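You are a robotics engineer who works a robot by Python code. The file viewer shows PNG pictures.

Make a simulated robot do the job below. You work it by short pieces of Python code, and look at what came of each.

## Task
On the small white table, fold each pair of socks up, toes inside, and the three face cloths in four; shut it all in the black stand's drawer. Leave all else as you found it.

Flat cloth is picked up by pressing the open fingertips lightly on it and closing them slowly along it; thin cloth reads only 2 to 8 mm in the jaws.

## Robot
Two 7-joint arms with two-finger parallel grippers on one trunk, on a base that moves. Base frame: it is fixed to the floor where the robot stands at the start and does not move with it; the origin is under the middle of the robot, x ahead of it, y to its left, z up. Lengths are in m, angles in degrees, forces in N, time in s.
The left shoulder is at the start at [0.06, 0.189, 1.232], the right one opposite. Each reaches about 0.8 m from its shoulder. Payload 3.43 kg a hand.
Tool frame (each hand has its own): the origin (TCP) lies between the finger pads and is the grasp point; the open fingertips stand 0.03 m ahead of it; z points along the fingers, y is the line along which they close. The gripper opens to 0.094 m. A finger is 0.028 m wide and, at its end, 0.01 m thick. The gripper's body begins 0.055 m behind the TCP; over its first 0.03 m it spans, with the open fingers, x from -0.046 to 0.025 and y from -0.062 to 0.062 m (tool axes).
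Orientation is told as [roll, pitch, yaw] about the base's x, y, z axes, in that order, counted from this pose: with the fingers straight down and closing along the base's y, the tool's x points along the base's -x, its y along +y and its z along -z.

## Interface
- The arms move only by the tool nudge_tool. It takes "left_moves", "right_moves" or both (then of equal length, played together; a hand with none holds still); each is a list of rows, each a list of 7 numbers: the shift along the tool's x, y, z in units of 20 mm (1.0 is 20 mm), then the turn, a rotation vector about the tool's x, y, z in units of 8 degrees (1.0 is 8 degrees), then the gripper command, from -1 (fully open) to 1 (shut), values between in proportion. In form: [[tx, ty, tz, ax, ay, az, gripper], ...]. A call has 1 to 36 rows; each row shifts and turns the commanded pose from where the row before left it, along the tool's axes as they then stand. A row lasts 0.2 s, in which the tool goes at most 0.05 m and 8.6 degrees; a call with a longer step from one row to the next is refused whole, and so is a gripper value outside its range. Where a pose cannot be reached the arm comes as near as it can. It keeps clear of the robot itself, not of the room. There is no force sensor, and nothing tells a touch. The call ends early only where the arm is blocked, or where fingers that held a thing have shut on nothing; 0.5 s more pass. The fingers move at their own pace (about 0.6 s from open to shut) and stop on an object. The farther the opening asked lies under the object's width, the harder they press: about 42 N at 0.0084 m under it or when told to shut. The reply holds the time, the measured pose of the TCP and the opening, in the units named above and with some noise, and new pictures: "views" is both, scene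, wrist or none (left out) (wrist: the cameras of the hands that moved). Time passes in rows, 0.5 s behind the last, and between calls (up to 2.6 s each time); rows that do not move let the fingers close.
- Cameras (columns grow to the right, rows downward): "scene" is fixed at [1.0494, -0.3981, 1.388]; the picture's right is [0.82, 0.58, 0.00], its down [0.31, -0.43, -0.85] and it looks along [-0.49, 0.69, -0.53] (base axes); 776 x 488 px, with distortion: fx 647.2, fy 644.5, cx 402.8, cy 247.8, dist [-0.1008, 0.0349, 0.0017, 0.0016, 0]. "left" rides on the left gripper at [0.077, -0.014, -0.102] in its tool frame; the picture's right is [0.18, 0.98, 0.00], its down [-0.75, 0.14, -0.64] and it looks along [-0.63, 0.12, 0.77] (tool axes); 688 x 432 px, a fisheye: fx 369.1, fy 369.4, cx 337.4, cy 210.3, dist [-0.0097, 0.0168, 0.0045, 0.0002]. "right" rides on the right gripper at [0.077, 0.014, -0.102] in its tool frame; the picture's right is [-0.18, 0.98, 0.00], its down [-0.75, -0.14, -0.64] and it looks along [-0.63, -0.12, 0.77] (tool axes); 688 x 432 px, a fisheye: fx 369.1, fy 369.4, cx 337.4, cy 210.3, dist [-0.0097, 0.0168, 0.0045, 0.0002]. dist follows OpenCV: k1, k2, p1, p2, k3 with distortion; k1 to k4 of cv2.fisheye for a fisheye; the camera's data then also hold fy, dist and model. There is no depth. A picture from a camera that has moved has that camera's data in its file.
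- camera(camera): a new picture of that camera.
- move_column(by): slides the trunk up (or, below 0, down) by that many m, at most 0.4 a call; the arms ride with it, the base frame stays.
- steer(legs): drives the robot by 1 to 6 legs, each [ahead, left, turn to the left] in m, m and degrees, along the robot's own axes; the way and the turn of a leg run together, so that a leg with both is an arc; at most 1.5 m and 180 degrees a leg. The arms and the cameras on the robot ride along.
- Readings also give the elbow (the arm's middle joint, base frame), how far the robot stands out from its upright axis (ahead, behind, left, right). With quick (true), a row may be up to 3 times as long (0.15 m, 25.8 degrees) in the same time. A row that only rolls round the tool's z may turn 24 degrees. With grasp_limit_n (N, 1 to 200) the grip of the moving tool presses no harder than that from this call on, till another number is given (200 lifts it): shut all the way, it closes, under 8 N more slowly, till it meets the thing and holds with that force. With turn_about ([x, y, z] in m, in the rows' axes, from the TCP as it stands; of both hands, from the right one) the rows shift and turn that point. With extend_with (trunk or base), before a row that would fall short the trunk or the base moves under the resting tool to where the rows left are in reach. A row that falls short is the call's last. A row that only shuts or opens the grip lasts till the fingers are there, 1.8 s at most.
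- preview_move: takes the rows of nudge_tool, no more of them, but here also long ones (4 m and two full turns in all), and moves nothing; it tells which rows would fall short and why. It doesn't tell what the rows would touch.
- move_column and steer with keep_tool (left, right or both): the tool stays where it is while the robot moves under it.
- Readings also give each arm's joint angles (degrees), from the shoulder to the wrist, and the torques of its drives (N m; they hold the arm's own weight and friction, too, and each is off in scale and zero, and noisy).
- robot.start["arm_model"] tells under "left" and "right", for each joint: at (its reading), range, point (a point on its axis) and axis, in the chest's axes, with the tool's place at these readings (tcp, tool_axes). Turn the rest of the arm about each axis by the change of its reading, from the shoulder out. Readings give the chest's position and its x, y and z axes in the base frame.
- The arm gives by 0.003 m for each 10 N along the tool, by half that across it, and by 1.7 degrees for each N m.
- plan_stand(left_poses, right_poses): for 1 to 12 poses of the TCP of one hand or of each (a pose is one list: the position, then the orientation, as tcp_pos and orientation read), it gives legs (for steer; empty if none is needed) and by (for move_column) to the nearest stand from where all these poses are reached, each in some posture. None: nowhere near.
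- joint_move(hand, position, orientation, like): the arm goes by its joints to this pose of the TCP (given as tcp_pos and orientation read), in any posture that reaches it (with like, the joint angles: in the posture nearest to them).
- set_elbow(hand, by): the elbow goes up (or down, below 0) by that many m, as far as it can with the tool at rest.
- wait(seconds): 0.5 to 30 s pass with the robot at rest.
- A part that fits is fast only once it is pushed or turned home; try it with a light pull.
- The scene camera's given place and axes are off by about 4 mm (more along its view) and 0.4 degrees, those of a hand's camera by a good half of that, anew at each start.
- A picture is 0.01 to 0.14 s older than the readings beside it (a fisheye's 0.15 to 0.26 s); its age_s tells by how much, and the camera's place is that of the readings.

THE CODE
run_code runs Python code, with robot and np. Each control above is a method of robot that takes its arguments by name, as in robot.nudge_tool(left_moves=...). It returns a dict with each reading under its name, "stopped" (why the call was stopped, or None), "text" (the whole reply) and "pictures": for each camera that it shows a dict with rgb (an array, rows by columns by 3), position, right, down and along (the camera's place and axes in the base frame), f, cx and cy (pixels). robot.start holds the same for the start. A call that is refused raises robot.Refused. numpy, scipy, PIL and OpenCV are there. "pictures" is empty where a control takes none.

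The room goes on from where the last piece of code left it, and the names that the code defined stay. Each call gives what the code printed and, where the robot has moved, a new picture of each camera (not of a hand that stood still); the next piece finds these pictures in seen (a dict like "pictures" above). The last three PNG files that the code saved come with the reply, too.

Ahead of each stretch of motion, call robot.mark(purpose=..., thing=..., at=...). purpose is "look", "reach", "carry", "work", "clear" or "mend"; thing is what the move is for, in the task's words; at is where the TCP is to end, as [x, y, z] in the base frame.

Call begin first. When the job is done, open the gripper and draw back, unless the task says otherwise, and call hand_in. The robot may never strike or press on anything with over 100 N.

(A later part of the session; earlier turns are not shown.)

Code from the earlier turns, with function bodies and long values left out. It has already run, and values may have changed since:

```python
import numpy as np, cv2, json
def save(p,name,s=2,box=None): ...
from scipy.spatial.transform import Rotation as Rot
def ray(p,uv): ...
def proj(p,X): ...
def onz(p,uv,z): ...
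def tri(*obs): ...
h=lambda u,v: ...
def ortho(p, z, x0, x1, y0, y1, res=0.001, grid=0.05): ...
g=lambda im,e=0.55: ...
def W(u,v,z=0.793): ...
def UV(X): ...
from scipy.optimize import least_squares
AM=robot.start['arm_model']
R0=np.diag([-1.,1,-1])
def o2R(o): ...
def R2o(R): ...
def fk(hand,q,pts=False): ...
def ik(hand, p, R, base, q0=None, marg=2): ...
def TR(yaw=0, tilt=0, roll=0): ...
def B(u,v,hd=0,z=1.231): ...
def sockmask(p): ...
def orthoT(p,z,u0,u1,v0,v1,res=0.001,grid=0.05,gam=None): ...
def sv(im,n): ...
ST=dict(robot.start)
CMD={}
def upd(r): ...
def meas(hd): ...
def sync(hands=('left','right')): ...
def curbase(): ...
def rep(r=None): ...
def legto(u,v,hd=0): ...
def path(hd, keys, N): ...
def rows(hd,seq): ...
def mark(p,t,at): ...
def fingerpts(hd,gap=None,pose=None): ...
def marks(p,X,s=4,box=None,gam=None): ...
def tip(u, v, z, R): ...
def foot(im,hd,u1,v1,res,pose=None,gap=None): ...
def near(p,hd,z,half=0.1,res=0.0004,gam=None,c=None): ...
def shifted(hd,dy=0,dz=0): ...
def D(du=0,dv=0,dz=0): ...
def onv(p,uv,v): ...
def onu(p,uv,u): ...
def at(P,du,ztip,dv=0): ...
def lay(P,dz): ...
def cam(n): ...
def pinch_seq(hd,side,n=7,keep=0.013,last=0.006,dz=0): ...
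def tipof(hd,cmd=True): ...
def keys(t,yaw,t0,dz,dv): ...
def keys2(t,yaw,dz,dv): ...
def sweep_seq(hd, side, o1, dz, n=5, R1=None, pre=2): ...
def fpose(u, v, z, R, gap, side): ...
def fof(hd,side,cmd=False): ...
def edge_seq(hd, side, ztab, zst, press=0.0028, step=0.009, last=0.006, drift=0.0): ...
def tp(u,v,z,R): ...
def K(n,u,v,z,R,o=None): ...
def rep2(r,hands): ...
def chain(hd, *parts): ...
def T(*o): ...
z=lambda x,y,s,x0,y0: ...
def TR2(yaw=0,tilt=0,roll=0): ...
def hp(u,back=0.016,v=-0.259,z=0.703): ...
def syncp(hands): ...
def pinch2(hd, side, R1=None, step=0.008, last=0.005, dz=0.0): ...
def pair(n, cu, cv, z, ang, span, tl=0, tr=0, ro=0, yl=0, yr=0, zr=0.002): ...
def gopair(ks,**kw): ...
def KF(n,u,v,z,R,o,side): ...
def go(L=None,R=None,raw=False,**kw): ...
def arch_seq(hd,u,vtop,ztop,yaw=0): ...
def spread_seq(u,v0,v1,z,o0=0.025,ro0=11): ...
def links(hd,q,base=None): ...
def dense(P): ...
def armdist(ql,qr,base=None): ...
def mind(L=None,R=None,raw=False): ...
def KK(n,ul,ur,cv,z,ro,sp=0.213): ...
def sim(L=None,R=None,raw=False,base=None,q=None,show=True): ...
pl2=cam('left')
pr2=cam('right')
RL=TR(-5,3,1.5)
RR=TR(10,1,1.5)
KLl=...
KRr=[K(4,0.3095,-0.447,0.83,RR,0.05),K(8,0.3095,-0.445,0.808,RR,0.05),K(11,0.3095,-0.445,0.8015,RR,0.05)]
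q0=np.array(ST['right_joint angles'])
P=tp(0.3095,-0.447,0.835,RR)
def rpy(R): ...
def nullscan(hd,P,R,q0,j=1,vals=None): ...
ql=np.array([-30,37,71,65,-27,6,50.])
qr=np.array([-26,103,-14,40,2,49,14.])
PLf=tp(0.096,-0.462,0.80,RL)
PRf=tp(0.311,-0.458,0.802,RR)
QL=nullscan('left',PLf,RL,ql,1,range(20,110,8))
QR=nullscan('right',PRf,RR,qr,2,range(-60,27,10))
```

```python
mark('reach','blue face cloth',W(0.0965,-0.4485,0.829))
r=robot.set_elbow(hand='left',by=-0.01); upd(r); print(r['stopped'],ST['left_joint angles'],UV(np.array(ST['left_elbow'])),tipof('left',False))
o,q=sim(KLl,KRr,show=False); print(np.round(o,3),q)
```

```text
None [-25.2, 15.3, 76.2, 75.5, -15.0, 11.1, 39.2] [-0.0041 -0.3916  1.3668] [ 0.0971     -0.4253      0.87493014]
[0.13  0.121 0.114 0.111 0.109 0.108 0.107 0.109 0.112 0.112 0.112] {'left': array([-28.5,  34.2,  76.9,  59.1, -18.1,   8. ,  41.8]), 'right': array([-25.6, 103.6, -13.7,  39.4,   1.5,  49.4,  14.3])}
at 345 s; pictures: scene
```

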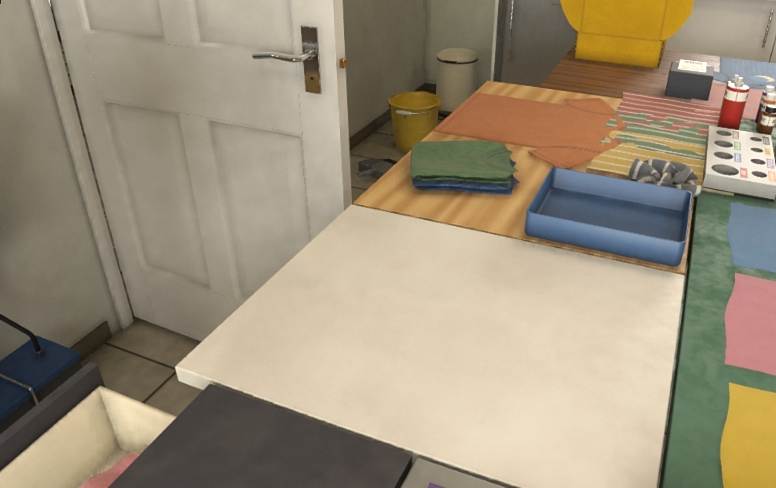

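```python
for tl in (3,4,5,6,7):
    RL=TR(-5,tl,1.5)
    KLl=[K(4,0.095,-0.455,0.832,RL,0.05),K(7,0.095,-0.457,0.809,RL,0.05),K(9,0.0965,-0.449,0.8048,RL,0.05),K(11,0.0965,-0.4485,0.7995,RL,0.05),K(14,0.0955,-0.46,0.7995,RL,0.05)]
    o,q=sim(KLl,KRr+[K(14,0.311,-0.457,0.8015,RR,0.05)],show=False); print(tl,np.round(o,3),q['left'])
```

```text
3 [0.13  0.122 0.116 0.113 0.111 0.109 0.108 0.11  0.112 0.112 0.112 0.112 0.112 0.112] [-30.5  34.9  76.   58.7 -17.    8.8  42.7]
4 [0.131 0.124 0.119 0.116 0.114 0.113 0.112 0.113 0.116 0.115 0.116 0.116 0.116 0.116] [-30.8  33.2  79.3  56.5 -20.4   8.7  46.3]
5 [0.133 0.127 0.122 0.12  0.118 0.116 0.115 0.117 0.119 0.119 0.119 0.12  0.119 0.119] [-31.2  31.4  82.8  54.  -23.6   8.7  49.8]
6 [0.134 0.129 0.126 0.124 0.122 0.121 0.119 0.121 0.123 0.123 0.123 0.124 0.124 0.124] [-31.5  29.7  86.5  51.2 -26.4   8.9  53. ]
7 [0.135 0.132 0.129 0.128 0.126 0.125 0.124 0.126 0.127 0.127 0.128 0.128 0.128 0.128] [-31.9  27.9  90.2  48.4 -29.1   9.2  55.9]
at 345 s; pictures: none, as the robot has not moved
```

```python
RL=TR(-5,5,1.5)
KLl=[K(4,0.095,-0.456,0.832,RL,0.05),K(7,0.095,-0.458,0.810,RL,0.05),K(9,0.0965,-0.449,0.8055,RL,0.05),K(11,0.0965,-0.4485,0.7995,RL,0.05)]
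mark('reach','blue face cloth',W(0.0965,-0.4485,0.829))
r=go(L=KLl,R=KRr)
print(armdist(np.array(ST['left_joint angles']),np.array(ST['right_joint angles'])), tipof('left',False), tipof('right',False))
pl3=cam('left'); pr3=cam('right')
sv(near(pl3,'left',0.801,0.07,0.0003,0.8,c=(0.11,-0.44)),'a.png'); sv(near(pr3,'right',0.803,0.07,0.0003,0.7,c=(0.3,-0.44)),'b.png')
```

```text
left tip [ 0.0967 -0.4501  0.8037] err [ 0.  -1.8  5.3] 0.7 gap 0.0504 q [-30, 29, 85, 54, -27, 9, 52] tq [-0.64, -5.61, -1.49, -0.57] cz 1.2522
right tip [ 0.3101 -0.4448  0.8093] err [ 0.7 -0.2  8. ] 0.8 gap 0.0498 q [-25, 102, -13, 41, 3, 49, 13] tq [-1.16, -9.76, -6.31, -3.02] cz 1.2522
(0.122, array([ 0.048, -0.444,  1.167]), array([ 0.103, -0.551,  1.189])) [ 0.0967     -0.4501      0.80374985] [ 0.3101     -0.4448      0.80929057]
at 347 s; pictures: scene, right, left, a.png, b.png
```

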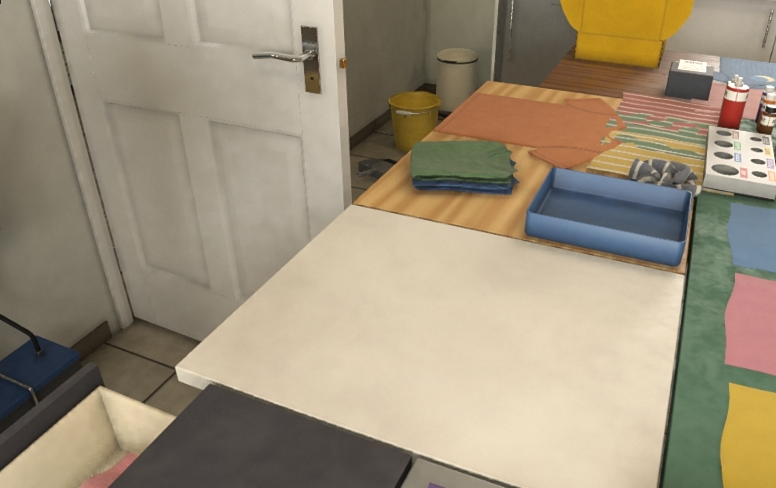

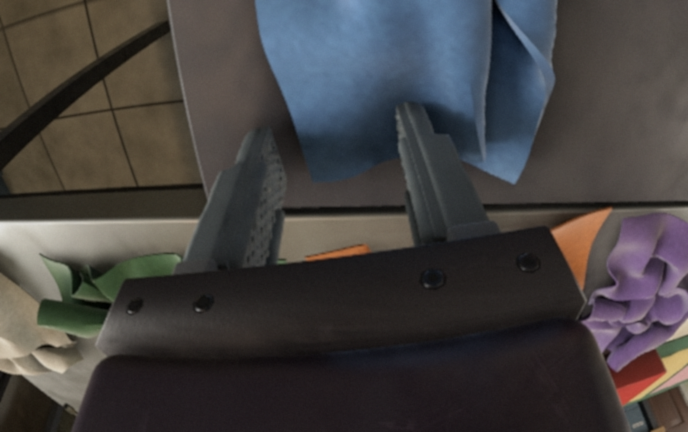

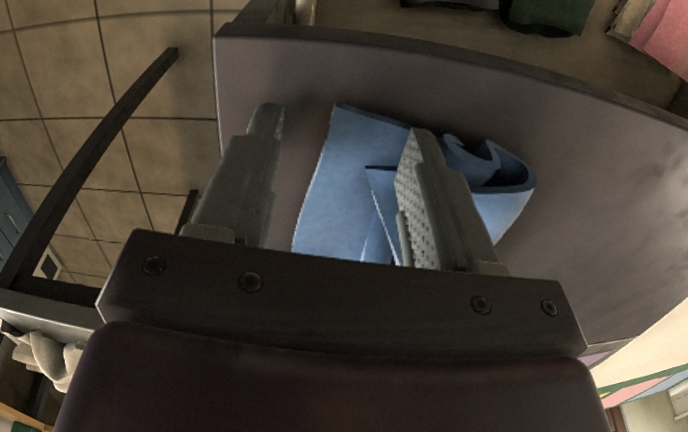

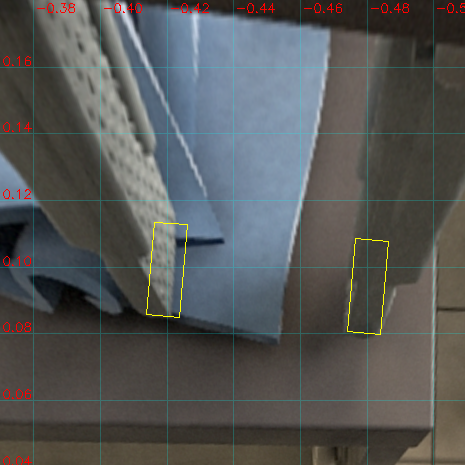

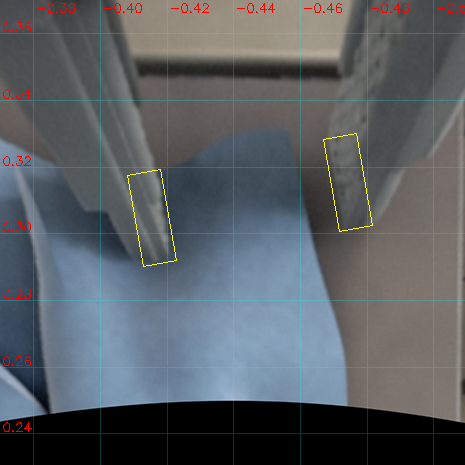

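```python
im=g(pl3['rgb'],0.7)[70:280,240:560]; sv(cv2.resize(im,None,fx=3.5,fy=3.5,interpolation=cv2.INTER_CUBIC),'a.png')
im=g(pr3['rgb'],0.6)[0:230,230:580]; sv(cv2.resize(im,None,fx=3.2,fy=3.2,interpolation=cv2.INTER_CUBIC),'b.png')
im=g(pl2['rgb'],0.7)[20:270,230:480]; sv(cv2.resize(im,None,fx=4,fy=4,interpolation=cv2.INTER_CUBIC),'c.png')
```

```text
at 347 s; pictures: a.png, b.png, c.png
```

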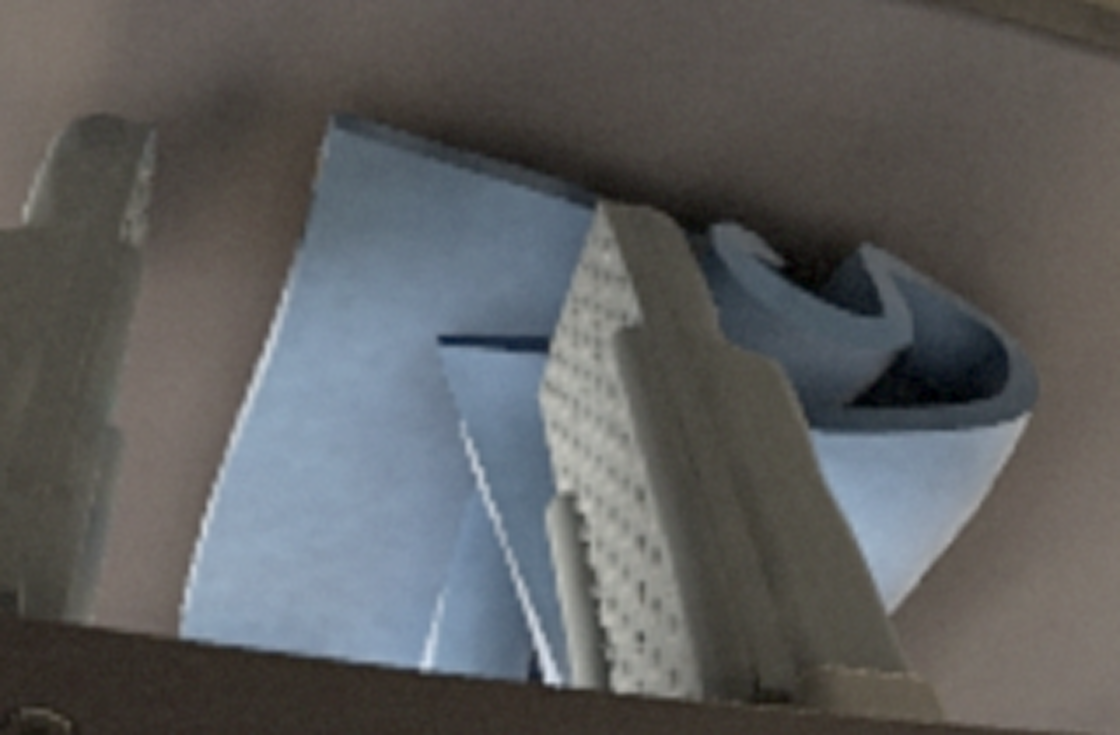

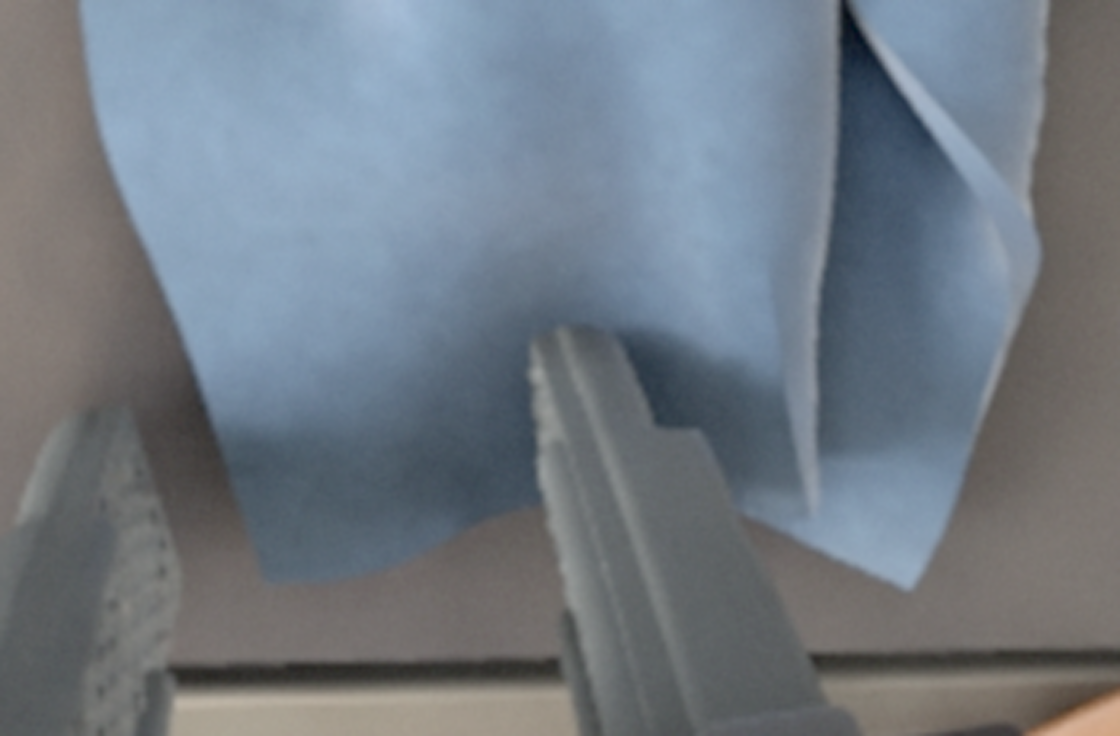

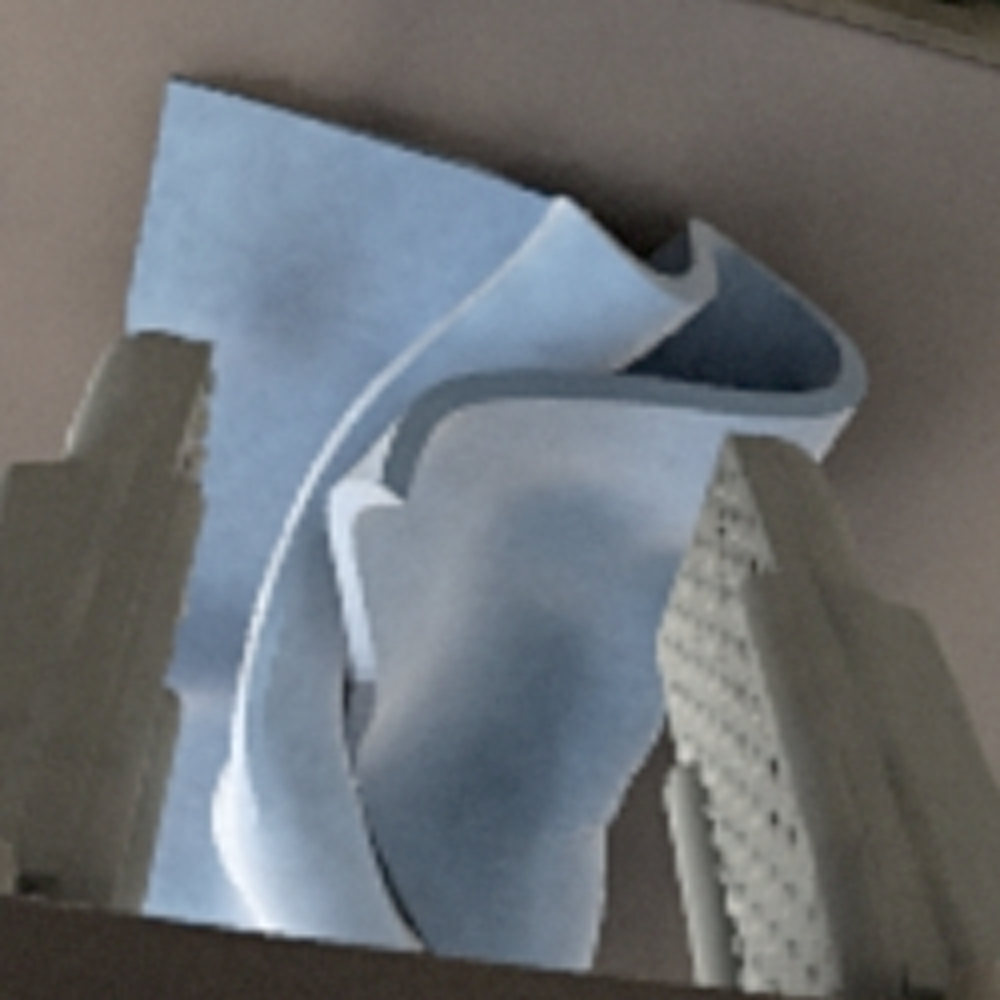

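```python
RL=TR(-10,5,1.5); RR=TR(10,1,1.5)
KLl=[K(2,0.0955,-0.449,0.815,TR(-6,5,1.5),0.05),K(4,0.0875,-0.449,0.818,RL,0.042)]
KRr=[K(2,0.3095,-0.446,0.82,RR,0.05),K(4,0.311,-0.454,0.824,RR,0.042)]
print(np.round(mind(KLl,KRr),3))
mark('mend','blue face cloth',W(0.0875,-0.449,0.848))
r=go(L=KLl,R=KRr)
pl4=cam('left'); pr4=cam('right')
sv(np.hstack([near(pl4,'left',0.801,0.07,0.0003,0.8,c=(0.11,-0.44)),near(pr4,'right',0.803,0.07,0.0003,0.7,c=(0.3,-0.44))]),'a.png')
im=g(pl4['rgb'],0.7)[70:280,240:560]; sv(cv2.resize(im,None,fx=3.5,fy=3.5,interpolation=cv2.INTER_CUBIC),'b.png')
```

```text
[0.119 0.121 0.124 0.13 ]
left tip [ 0.0879 -0.4491  0.8172] err [ 0.5 -0.2  0.2] 0.2 gap 0.0424 q [-30, 24, 84, 61, -27, 7, 47] tq [-1.11, -9.95, -3.64, -2.72] cz 1.2515
right tip [ 0.3108 -0.4545  0.8242] err [-0.2 -0.4  0.4] 0.2 gap 0.0422 q [-25, 95, -12, 50, 2, 45, 13] tq [-0.71, -16.08, -10.56, -5.12] cz 1.2515
at 349 s; pictures: scene, right, left, a.png, b.png
```

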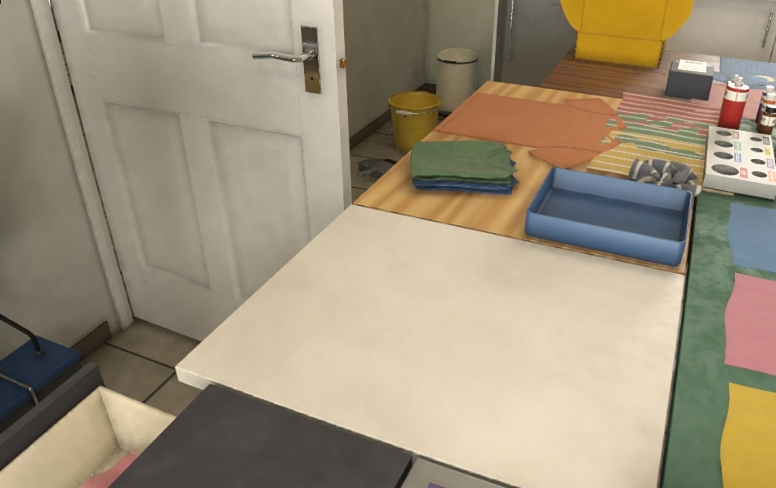

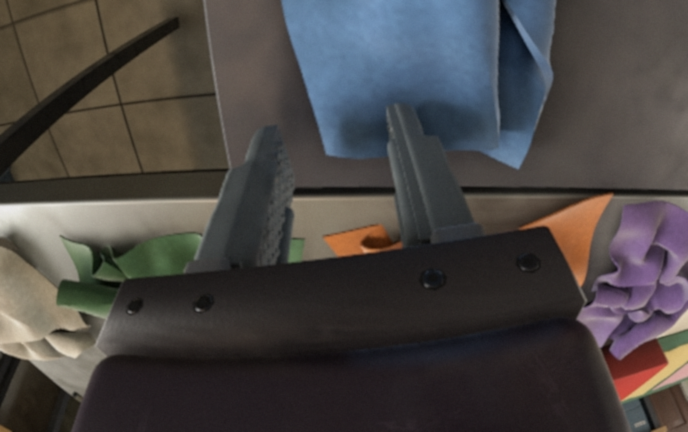

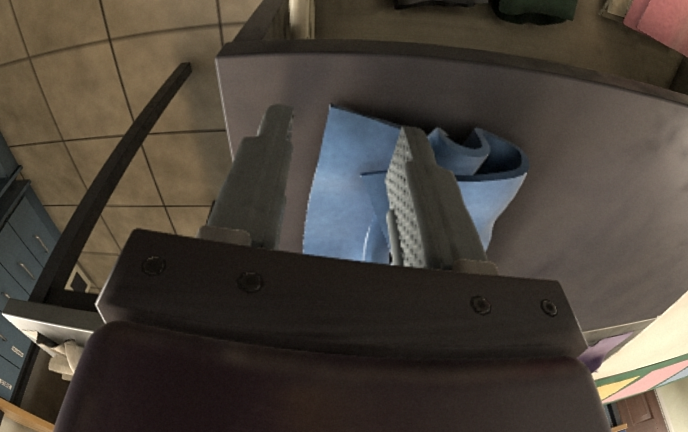

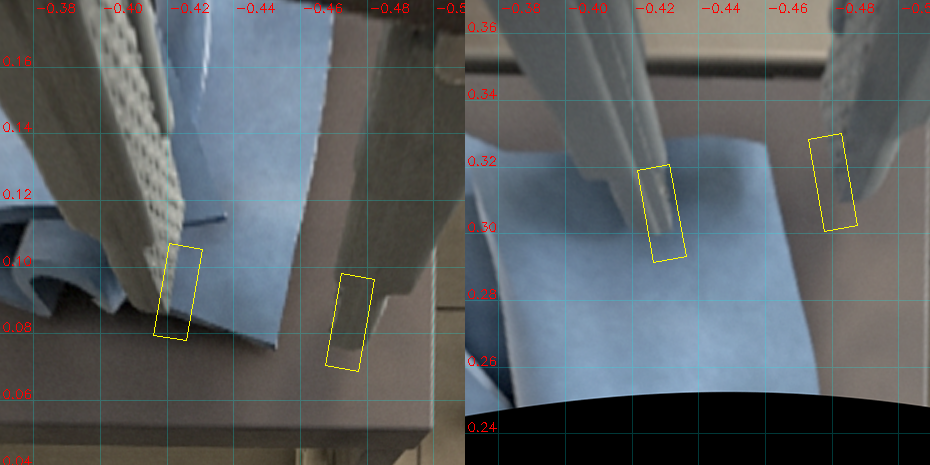

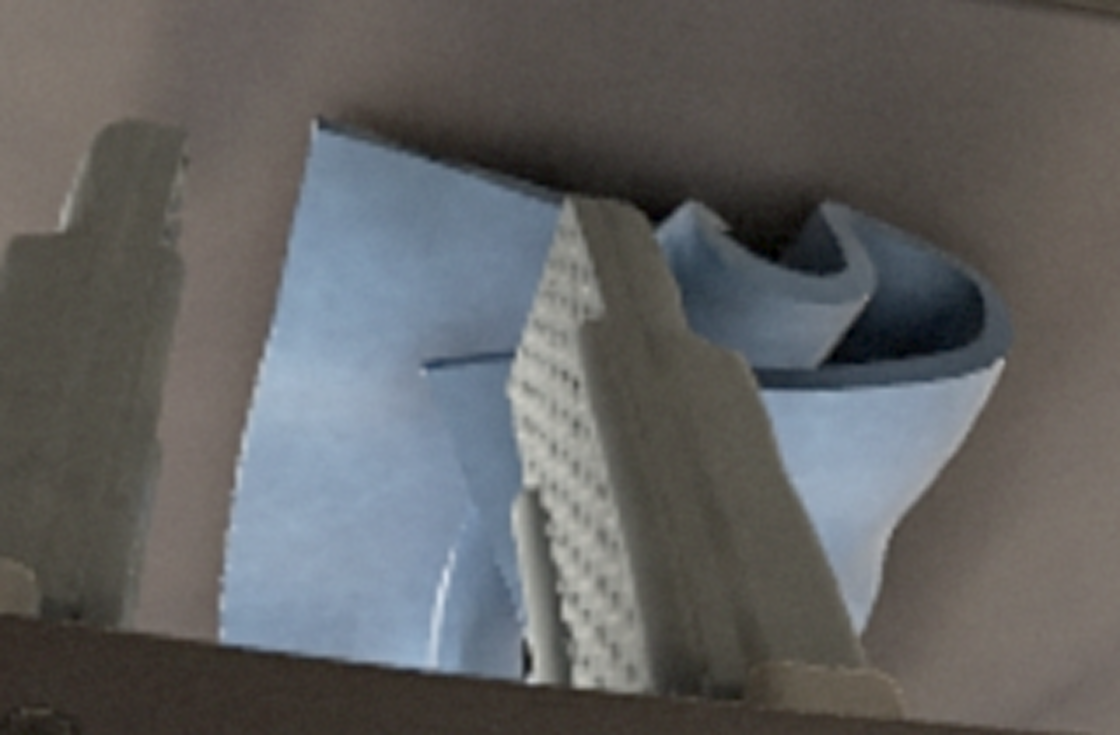

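```python
KLl=[K(2,0.0845,-0.448,0.808,RL,0.042),K(4,0.0845,-0.448,0.7998,RL,0.042)]
KRr=[K(2,0.313,-0.4545,0.812,RR,0.042),K(4,0.313,-0.4545,0.8025,RR,0.042)]
mark('reach','blue face cloth',W(0.0845,-0.448,0.83))
r=go(L=KLl,R=KRr)
pl5=cam('left'); pr5=cam('right')
sv(np.hstack([near(pl5,'left',0.801,0.07,0.0003,0.8,c=(0.11,-0.44)),near(pr5,'right',0.803,0.07,0.0003,0.7,c=(0.3,-0.44))]),'a.png')
im=g(pl5['rgb'],0.7)[70:280,240:560]; sv(cv2.resize(im,None,fx=3.5,fy=3.5,interpolation=cv2.INTER_CUBIC),'b.png')
```

```text
left tip [ 0.0846 -0.4485  0.8017] err [ 0.  -0.7  3. ] 0.5 gap 0.0426 q [-30, 27, 87, 55, -29, 7, 49] tq [-1.29, -8.34, -2.22, -1.66] cz 1.2521
right tip [ 0.3131 -0.4548  0.8096] err [ 0.2 -0.4  7.3] 0.4 gap 0.042 q [-24, 100, -12, 43, 2, 48, 12] tq [-1.01, -10.23, -6.57, -2.73] cz 1.2521
at 350 s; pictures: scene, right, left, a.png, b.png
```

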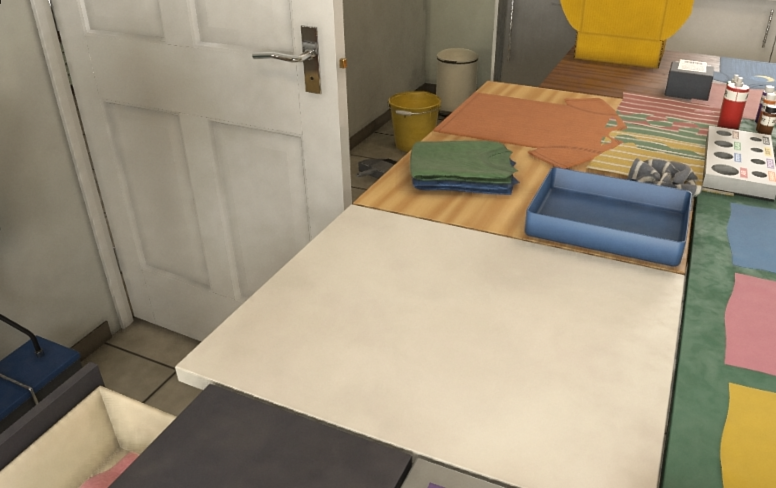

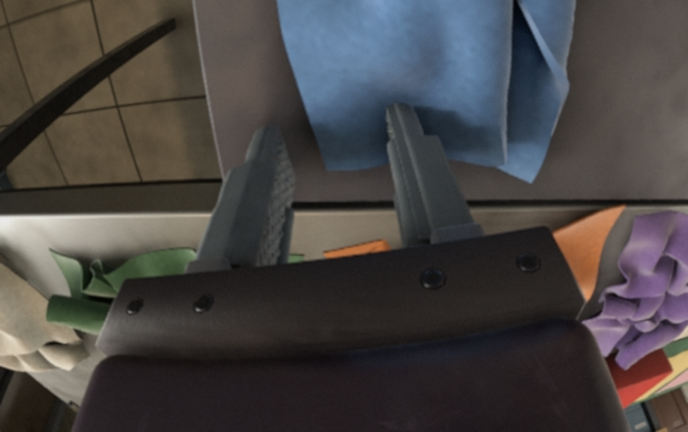

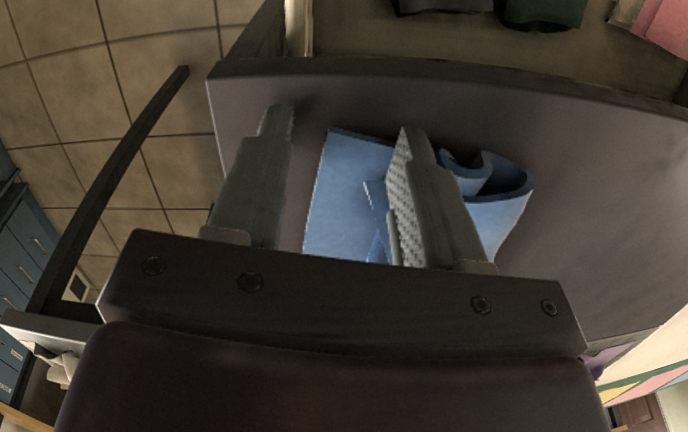

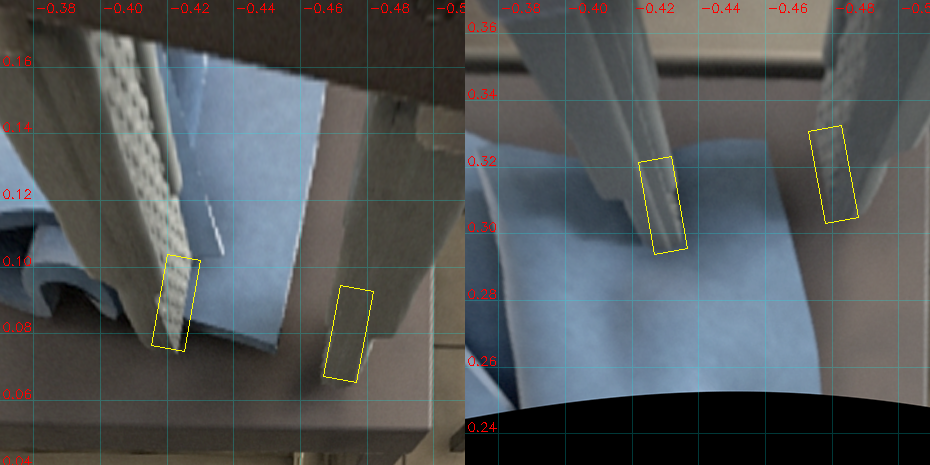

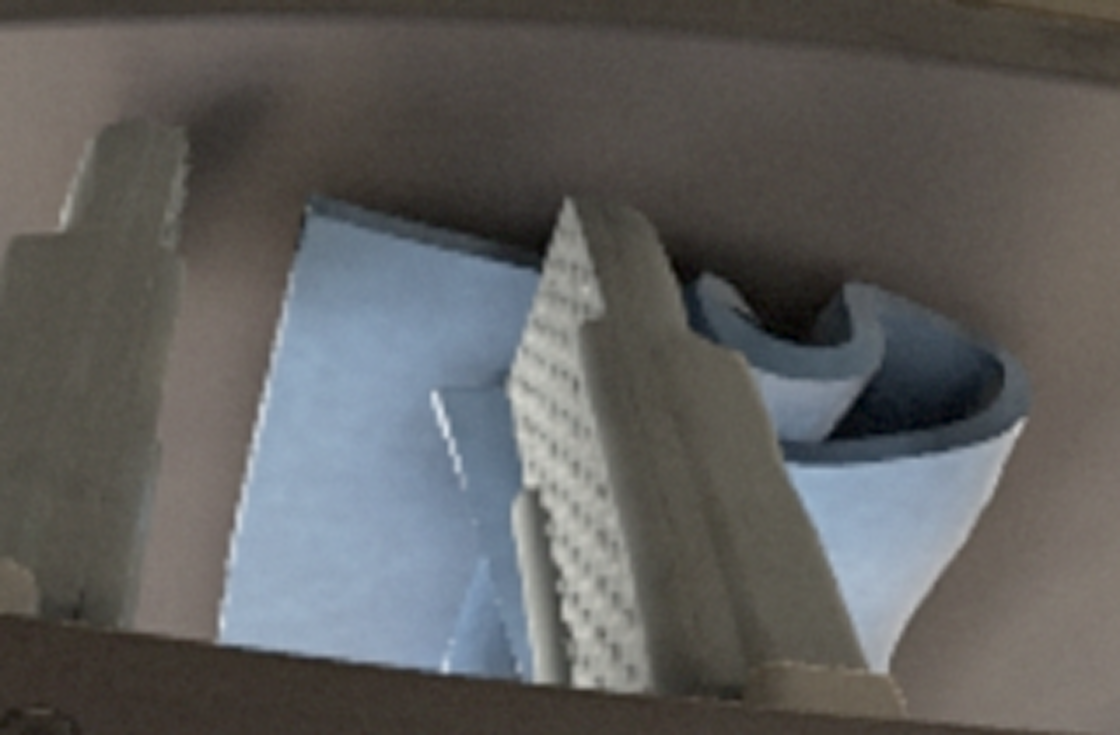

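```python
ims=[]
for p in (pr4,pr5,pr3):
    im=g(p['rgb'],0.55)[70:220,190:480]; im=cv2.resize(im,None,fx=3.2,fy=3.2,interpolation=cv2.INTER_CUBIC); ims.append(im)
sv(np.vstack(ims[:2]),'a.png')
for p in (pr2,pr4,pr5,pr3):
    im=orthoT(p,0.803,0.335,0.365,-0.465,-0.445,0.0001,None).astype(float).mean(axis=(1,2))
    d=np.gradient(cv2.GaussianBlur(im.reshape(-1,1),(1,0),0,sigmaY=5).ravel()); us=np.arange(0.365,0.335,-0.0001)[:len(d)]
    c=UV(np.array(p['position'])); print(c.round(4),us[d.argmax()].round(4),us[d.argmin()].round(4),((us[d.argmax()]-c[0])/(c[2]-0.803)).round(3))
```

```text
[ 0.2271 -0.4532  0.991 ] 0.3488 0.3547 0.647
[ 0.2312 -0.4577  0.956 ] 0.3466 0.3527 0.754
[ 0.2335 -0.4595  0.9416] 0.3466 0.3525 0.816
[ 0.231  -0.45    0.9413] 0.3464 0.3525 0.834
at 350 s; pictures: a.png
```

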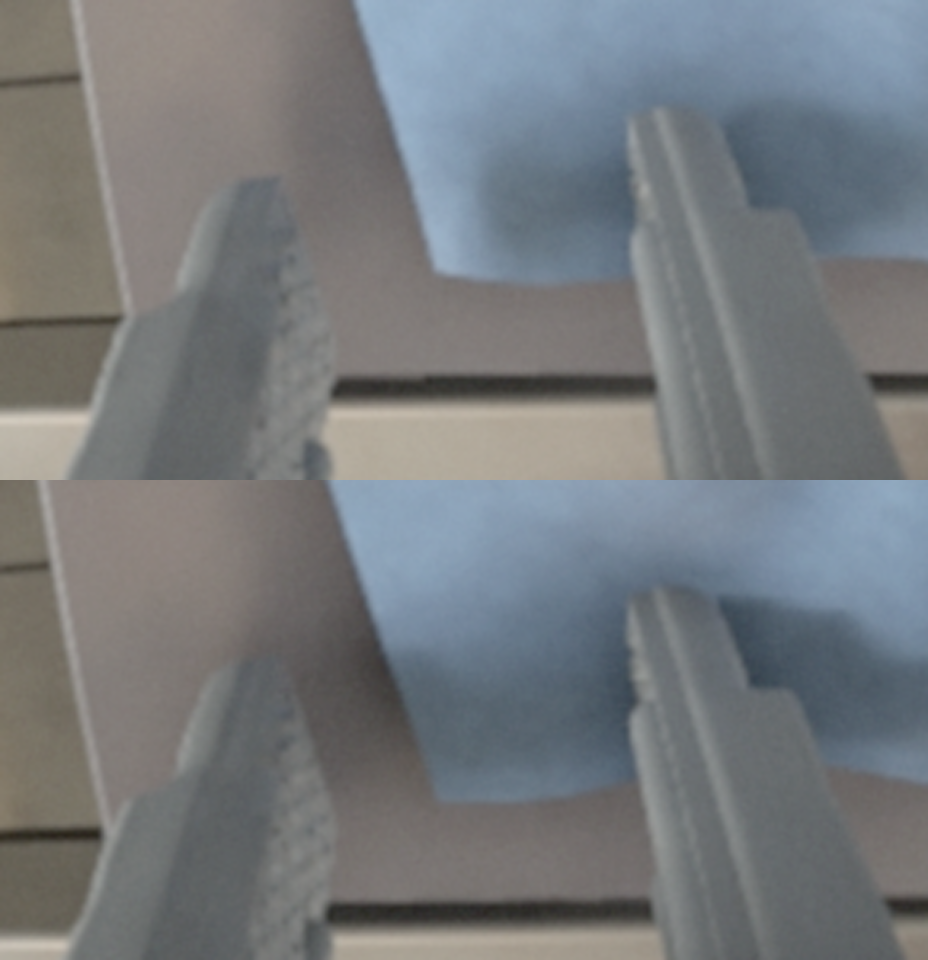

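```python
SL=pinch2('left',-0.8,TR(-10,5,0.5),dz=0.0005)
N=len(SL); print(N)
SR=path('right',[K(1,0.313,-0.4555,0.8055,RR,0.042),K(5,0.316,-0.473,0.8052,RR,0.042),K(7,0.3175,-0.481,0.803,RR,0.042)],N)
print(np.round(mind(SL,SR,True),3))
mark('work','blue face cloth',W(0.3175,-0.481,0.833))
r=go(L=SL,R=SR,raw=True)
pl6=cam('left'); pr6=cam('right')
sv(np.hstack([near(pl6,'left',0.801,0.07,0.0003,0.8,c=(0.11,-0.44)),near(pr6,'right',0.803,0.08,0.0003*8/7,0.7,c=(0.3,-0.44))]),'a.png')
im=g(pl6['rgb'],0.7)[70:280,240:560]; sv(cv2.resize(im,None,fx=3.5,fy=3.5,interpolation=cv2.INTER_CUBIC),'b.png')
```

```text
7
[0.129 0.129 0.131 0.132 0.132 0.135 0.137]
left tip [ 0.0822 -0.4625  0.8008] err [0.1 0.1 1.6] 0.3 gap 0.0038 q [-32, 29, 85, 56, -26, 6, 49] tq [-1.0, -8.51, -2.59, -1.23] cz 1.2519
right tip [ 0.318  -0.4788  0.8092] err [0.5 1.8 6.5] 0.8 gap 0.0428 q [-22, 97, -11, 48, 3, 44, 9] tq [1.62, -10.2, -4.94, -1.58] cz 1.2519
at 352 s; pictures: scene, right, left, a.png, b.png
```

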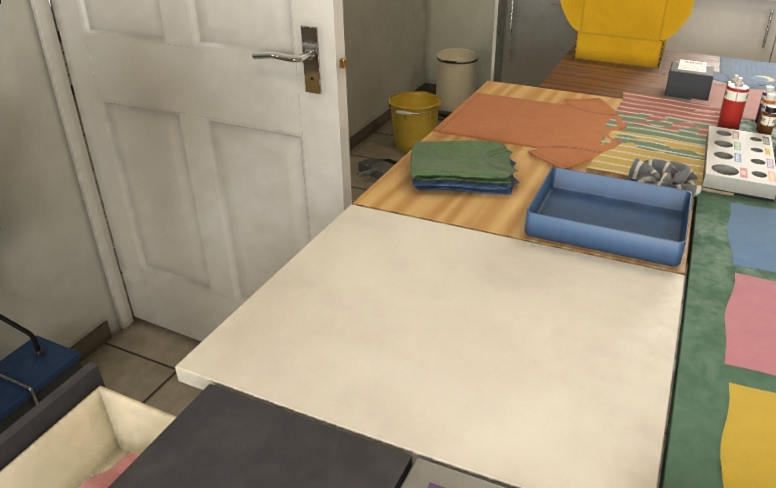

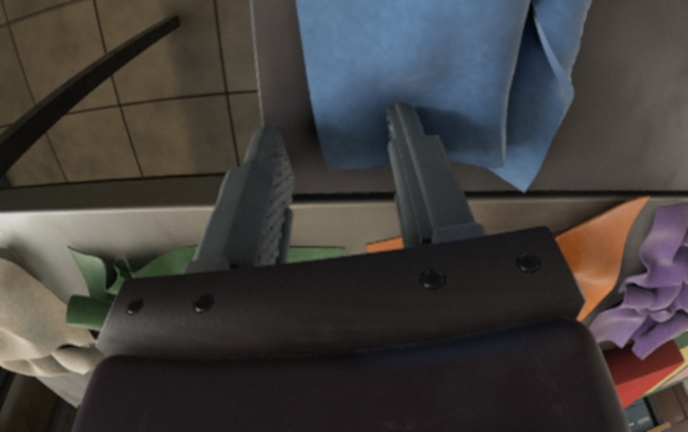

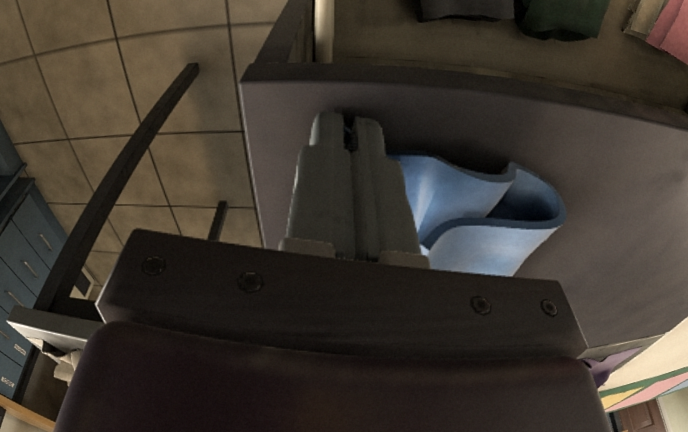

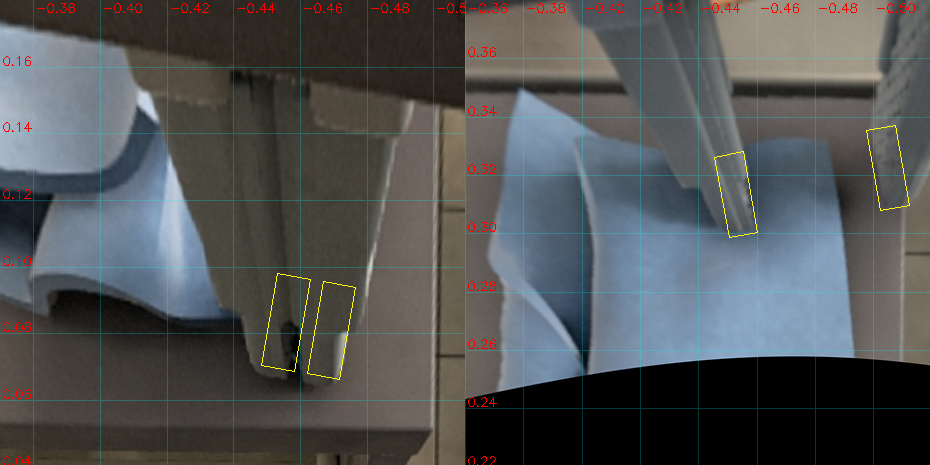

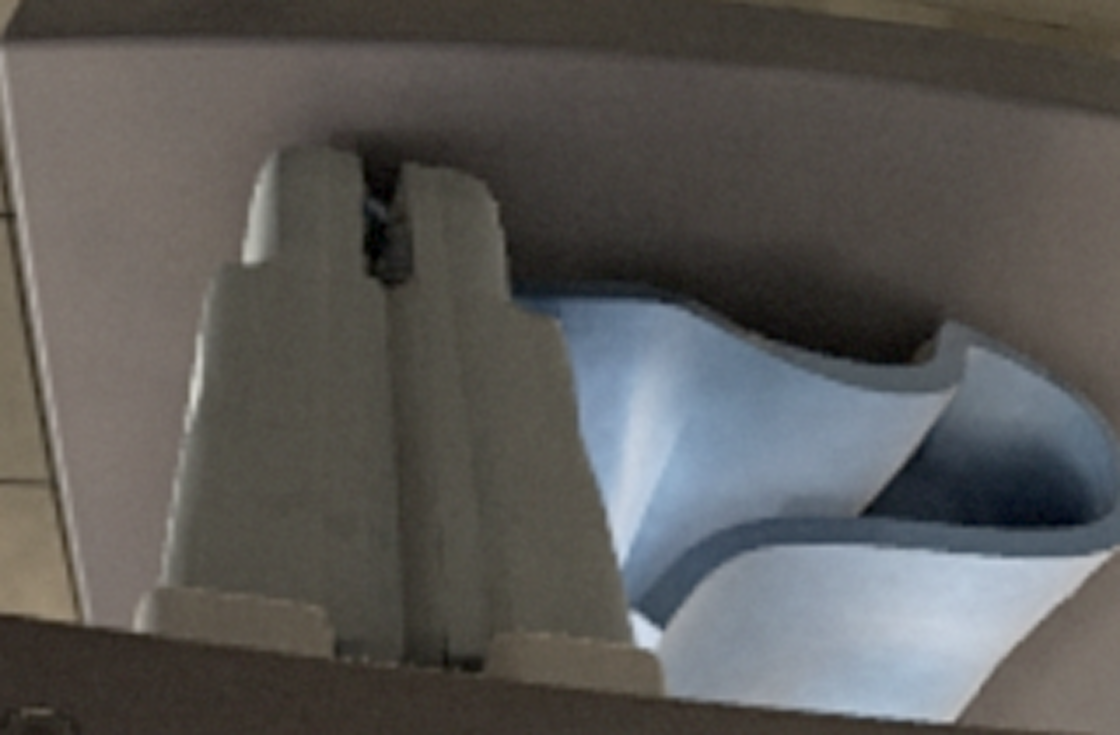

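```python
RR=TR(6,1,5)
KRr=[K(2,0.316,-0.481,0.822,TR(9,1,2.5),0.04),K(4,0.285,-0.483,0.824,RR,0.037),K(6,0.276,-0.4835,0.813,RR,0.037),K(8,0.276,-0.4835,0.8035,RR,0.037)]
print(np.round(mind(None,KRr),3))
mark('mend','blue face cloth',W(0.276,-0.4835,0.834))
r=go(R=KRr)
pr7=cam('right')
sv(near(pr7,'right',0.803,0.08,0.0003,0.7,c=(0.28,-0.45)),'a.png')
im=g(pr7['rgb'],0.55)[0:250,190:600]; sv(cv2.resize(im,None,fx=2.8,fy=2.8,interpolation=cv2.INTER_CUBIC),'b.png')
```

```text
[0.141 0.144 0.148 0.151 0.15  0.149 0.148 0.147]
right tip [ 0.276  -0.4843  0.8077] err [-0.1 -1.   4.5] 0.5 gap 0.037 q [-21, 86, -4, 67, 10, 29, 6] tq [-0.54, -11.36, -6.74, -2.73] cz 1.2518
at 354 s; pictures: scene, right, a.png, b.png
```

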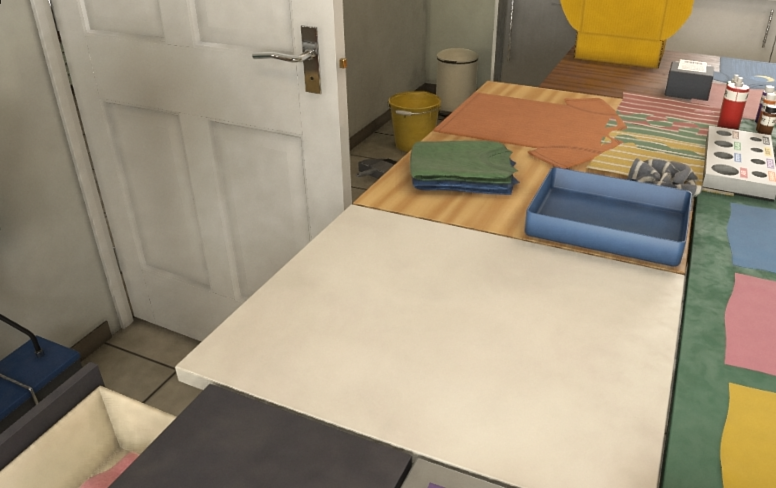

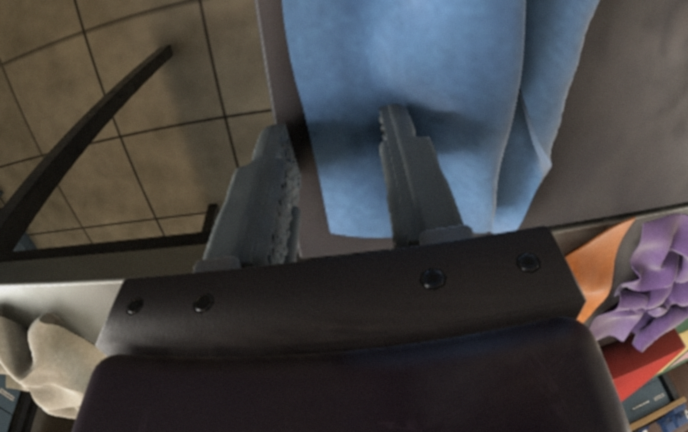

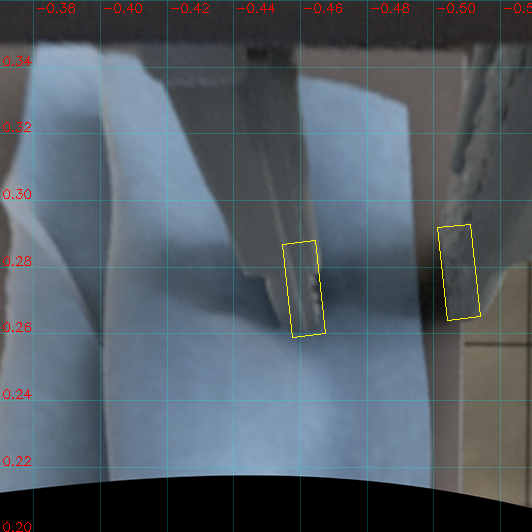

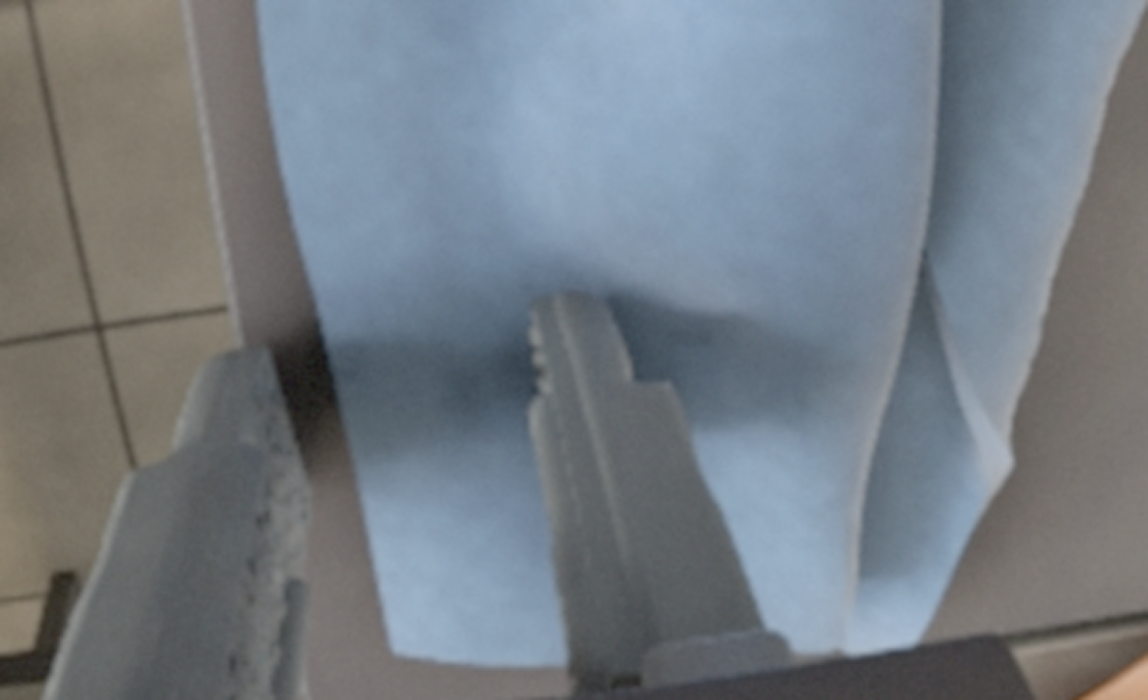

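```python
f=fof('right',1,True); print(f)
SR=[]
for o,ro,og in((0.037,7.5,0.037),(0.037,9.7,0.037),(0.031,11,0.037),(0.025,12,0.031),(0.019,11.5,0.025),(0.013,8,0.019),(0.005,4.5,0),(0.005,3.5,0),(0.005,3.5,0)):
    R=TR(6,1,ro); SR.append((fpose(f[0],f[1],0.8068,R,o,1),R,og))
print(np.round(mind(None,SR,True),3))
mark('work','blue face cloth',W(0.275,-0.468,0.837))
r=go(R=SR,raw=True)
pr8=cam('right')
im=g(pr8['rgb'],0.55)[0:250,190:600]; sv(cv2.resize(im,None,fx=2.8,fy=2.8,interpolation=cv2.INTER_CUBIC),'b.png')
```

```text
[ 0.274      -0.4652      0.80489057]
[0.152 0.157 0.158 0.159 0.156 0.146 0.136 0.133 0.133]
right tip [ 0.2746 -0.4694  0.8101] err [ 0.3 -1.8  3.5] 0.4 gap 0.004 q [-24, 86, -5, 66, 6, 31, 12] tq [-1.78, -12.18, -7.78, -3.22] cz 1.2517
at 356 s; pictures: scene, right, b.png
```

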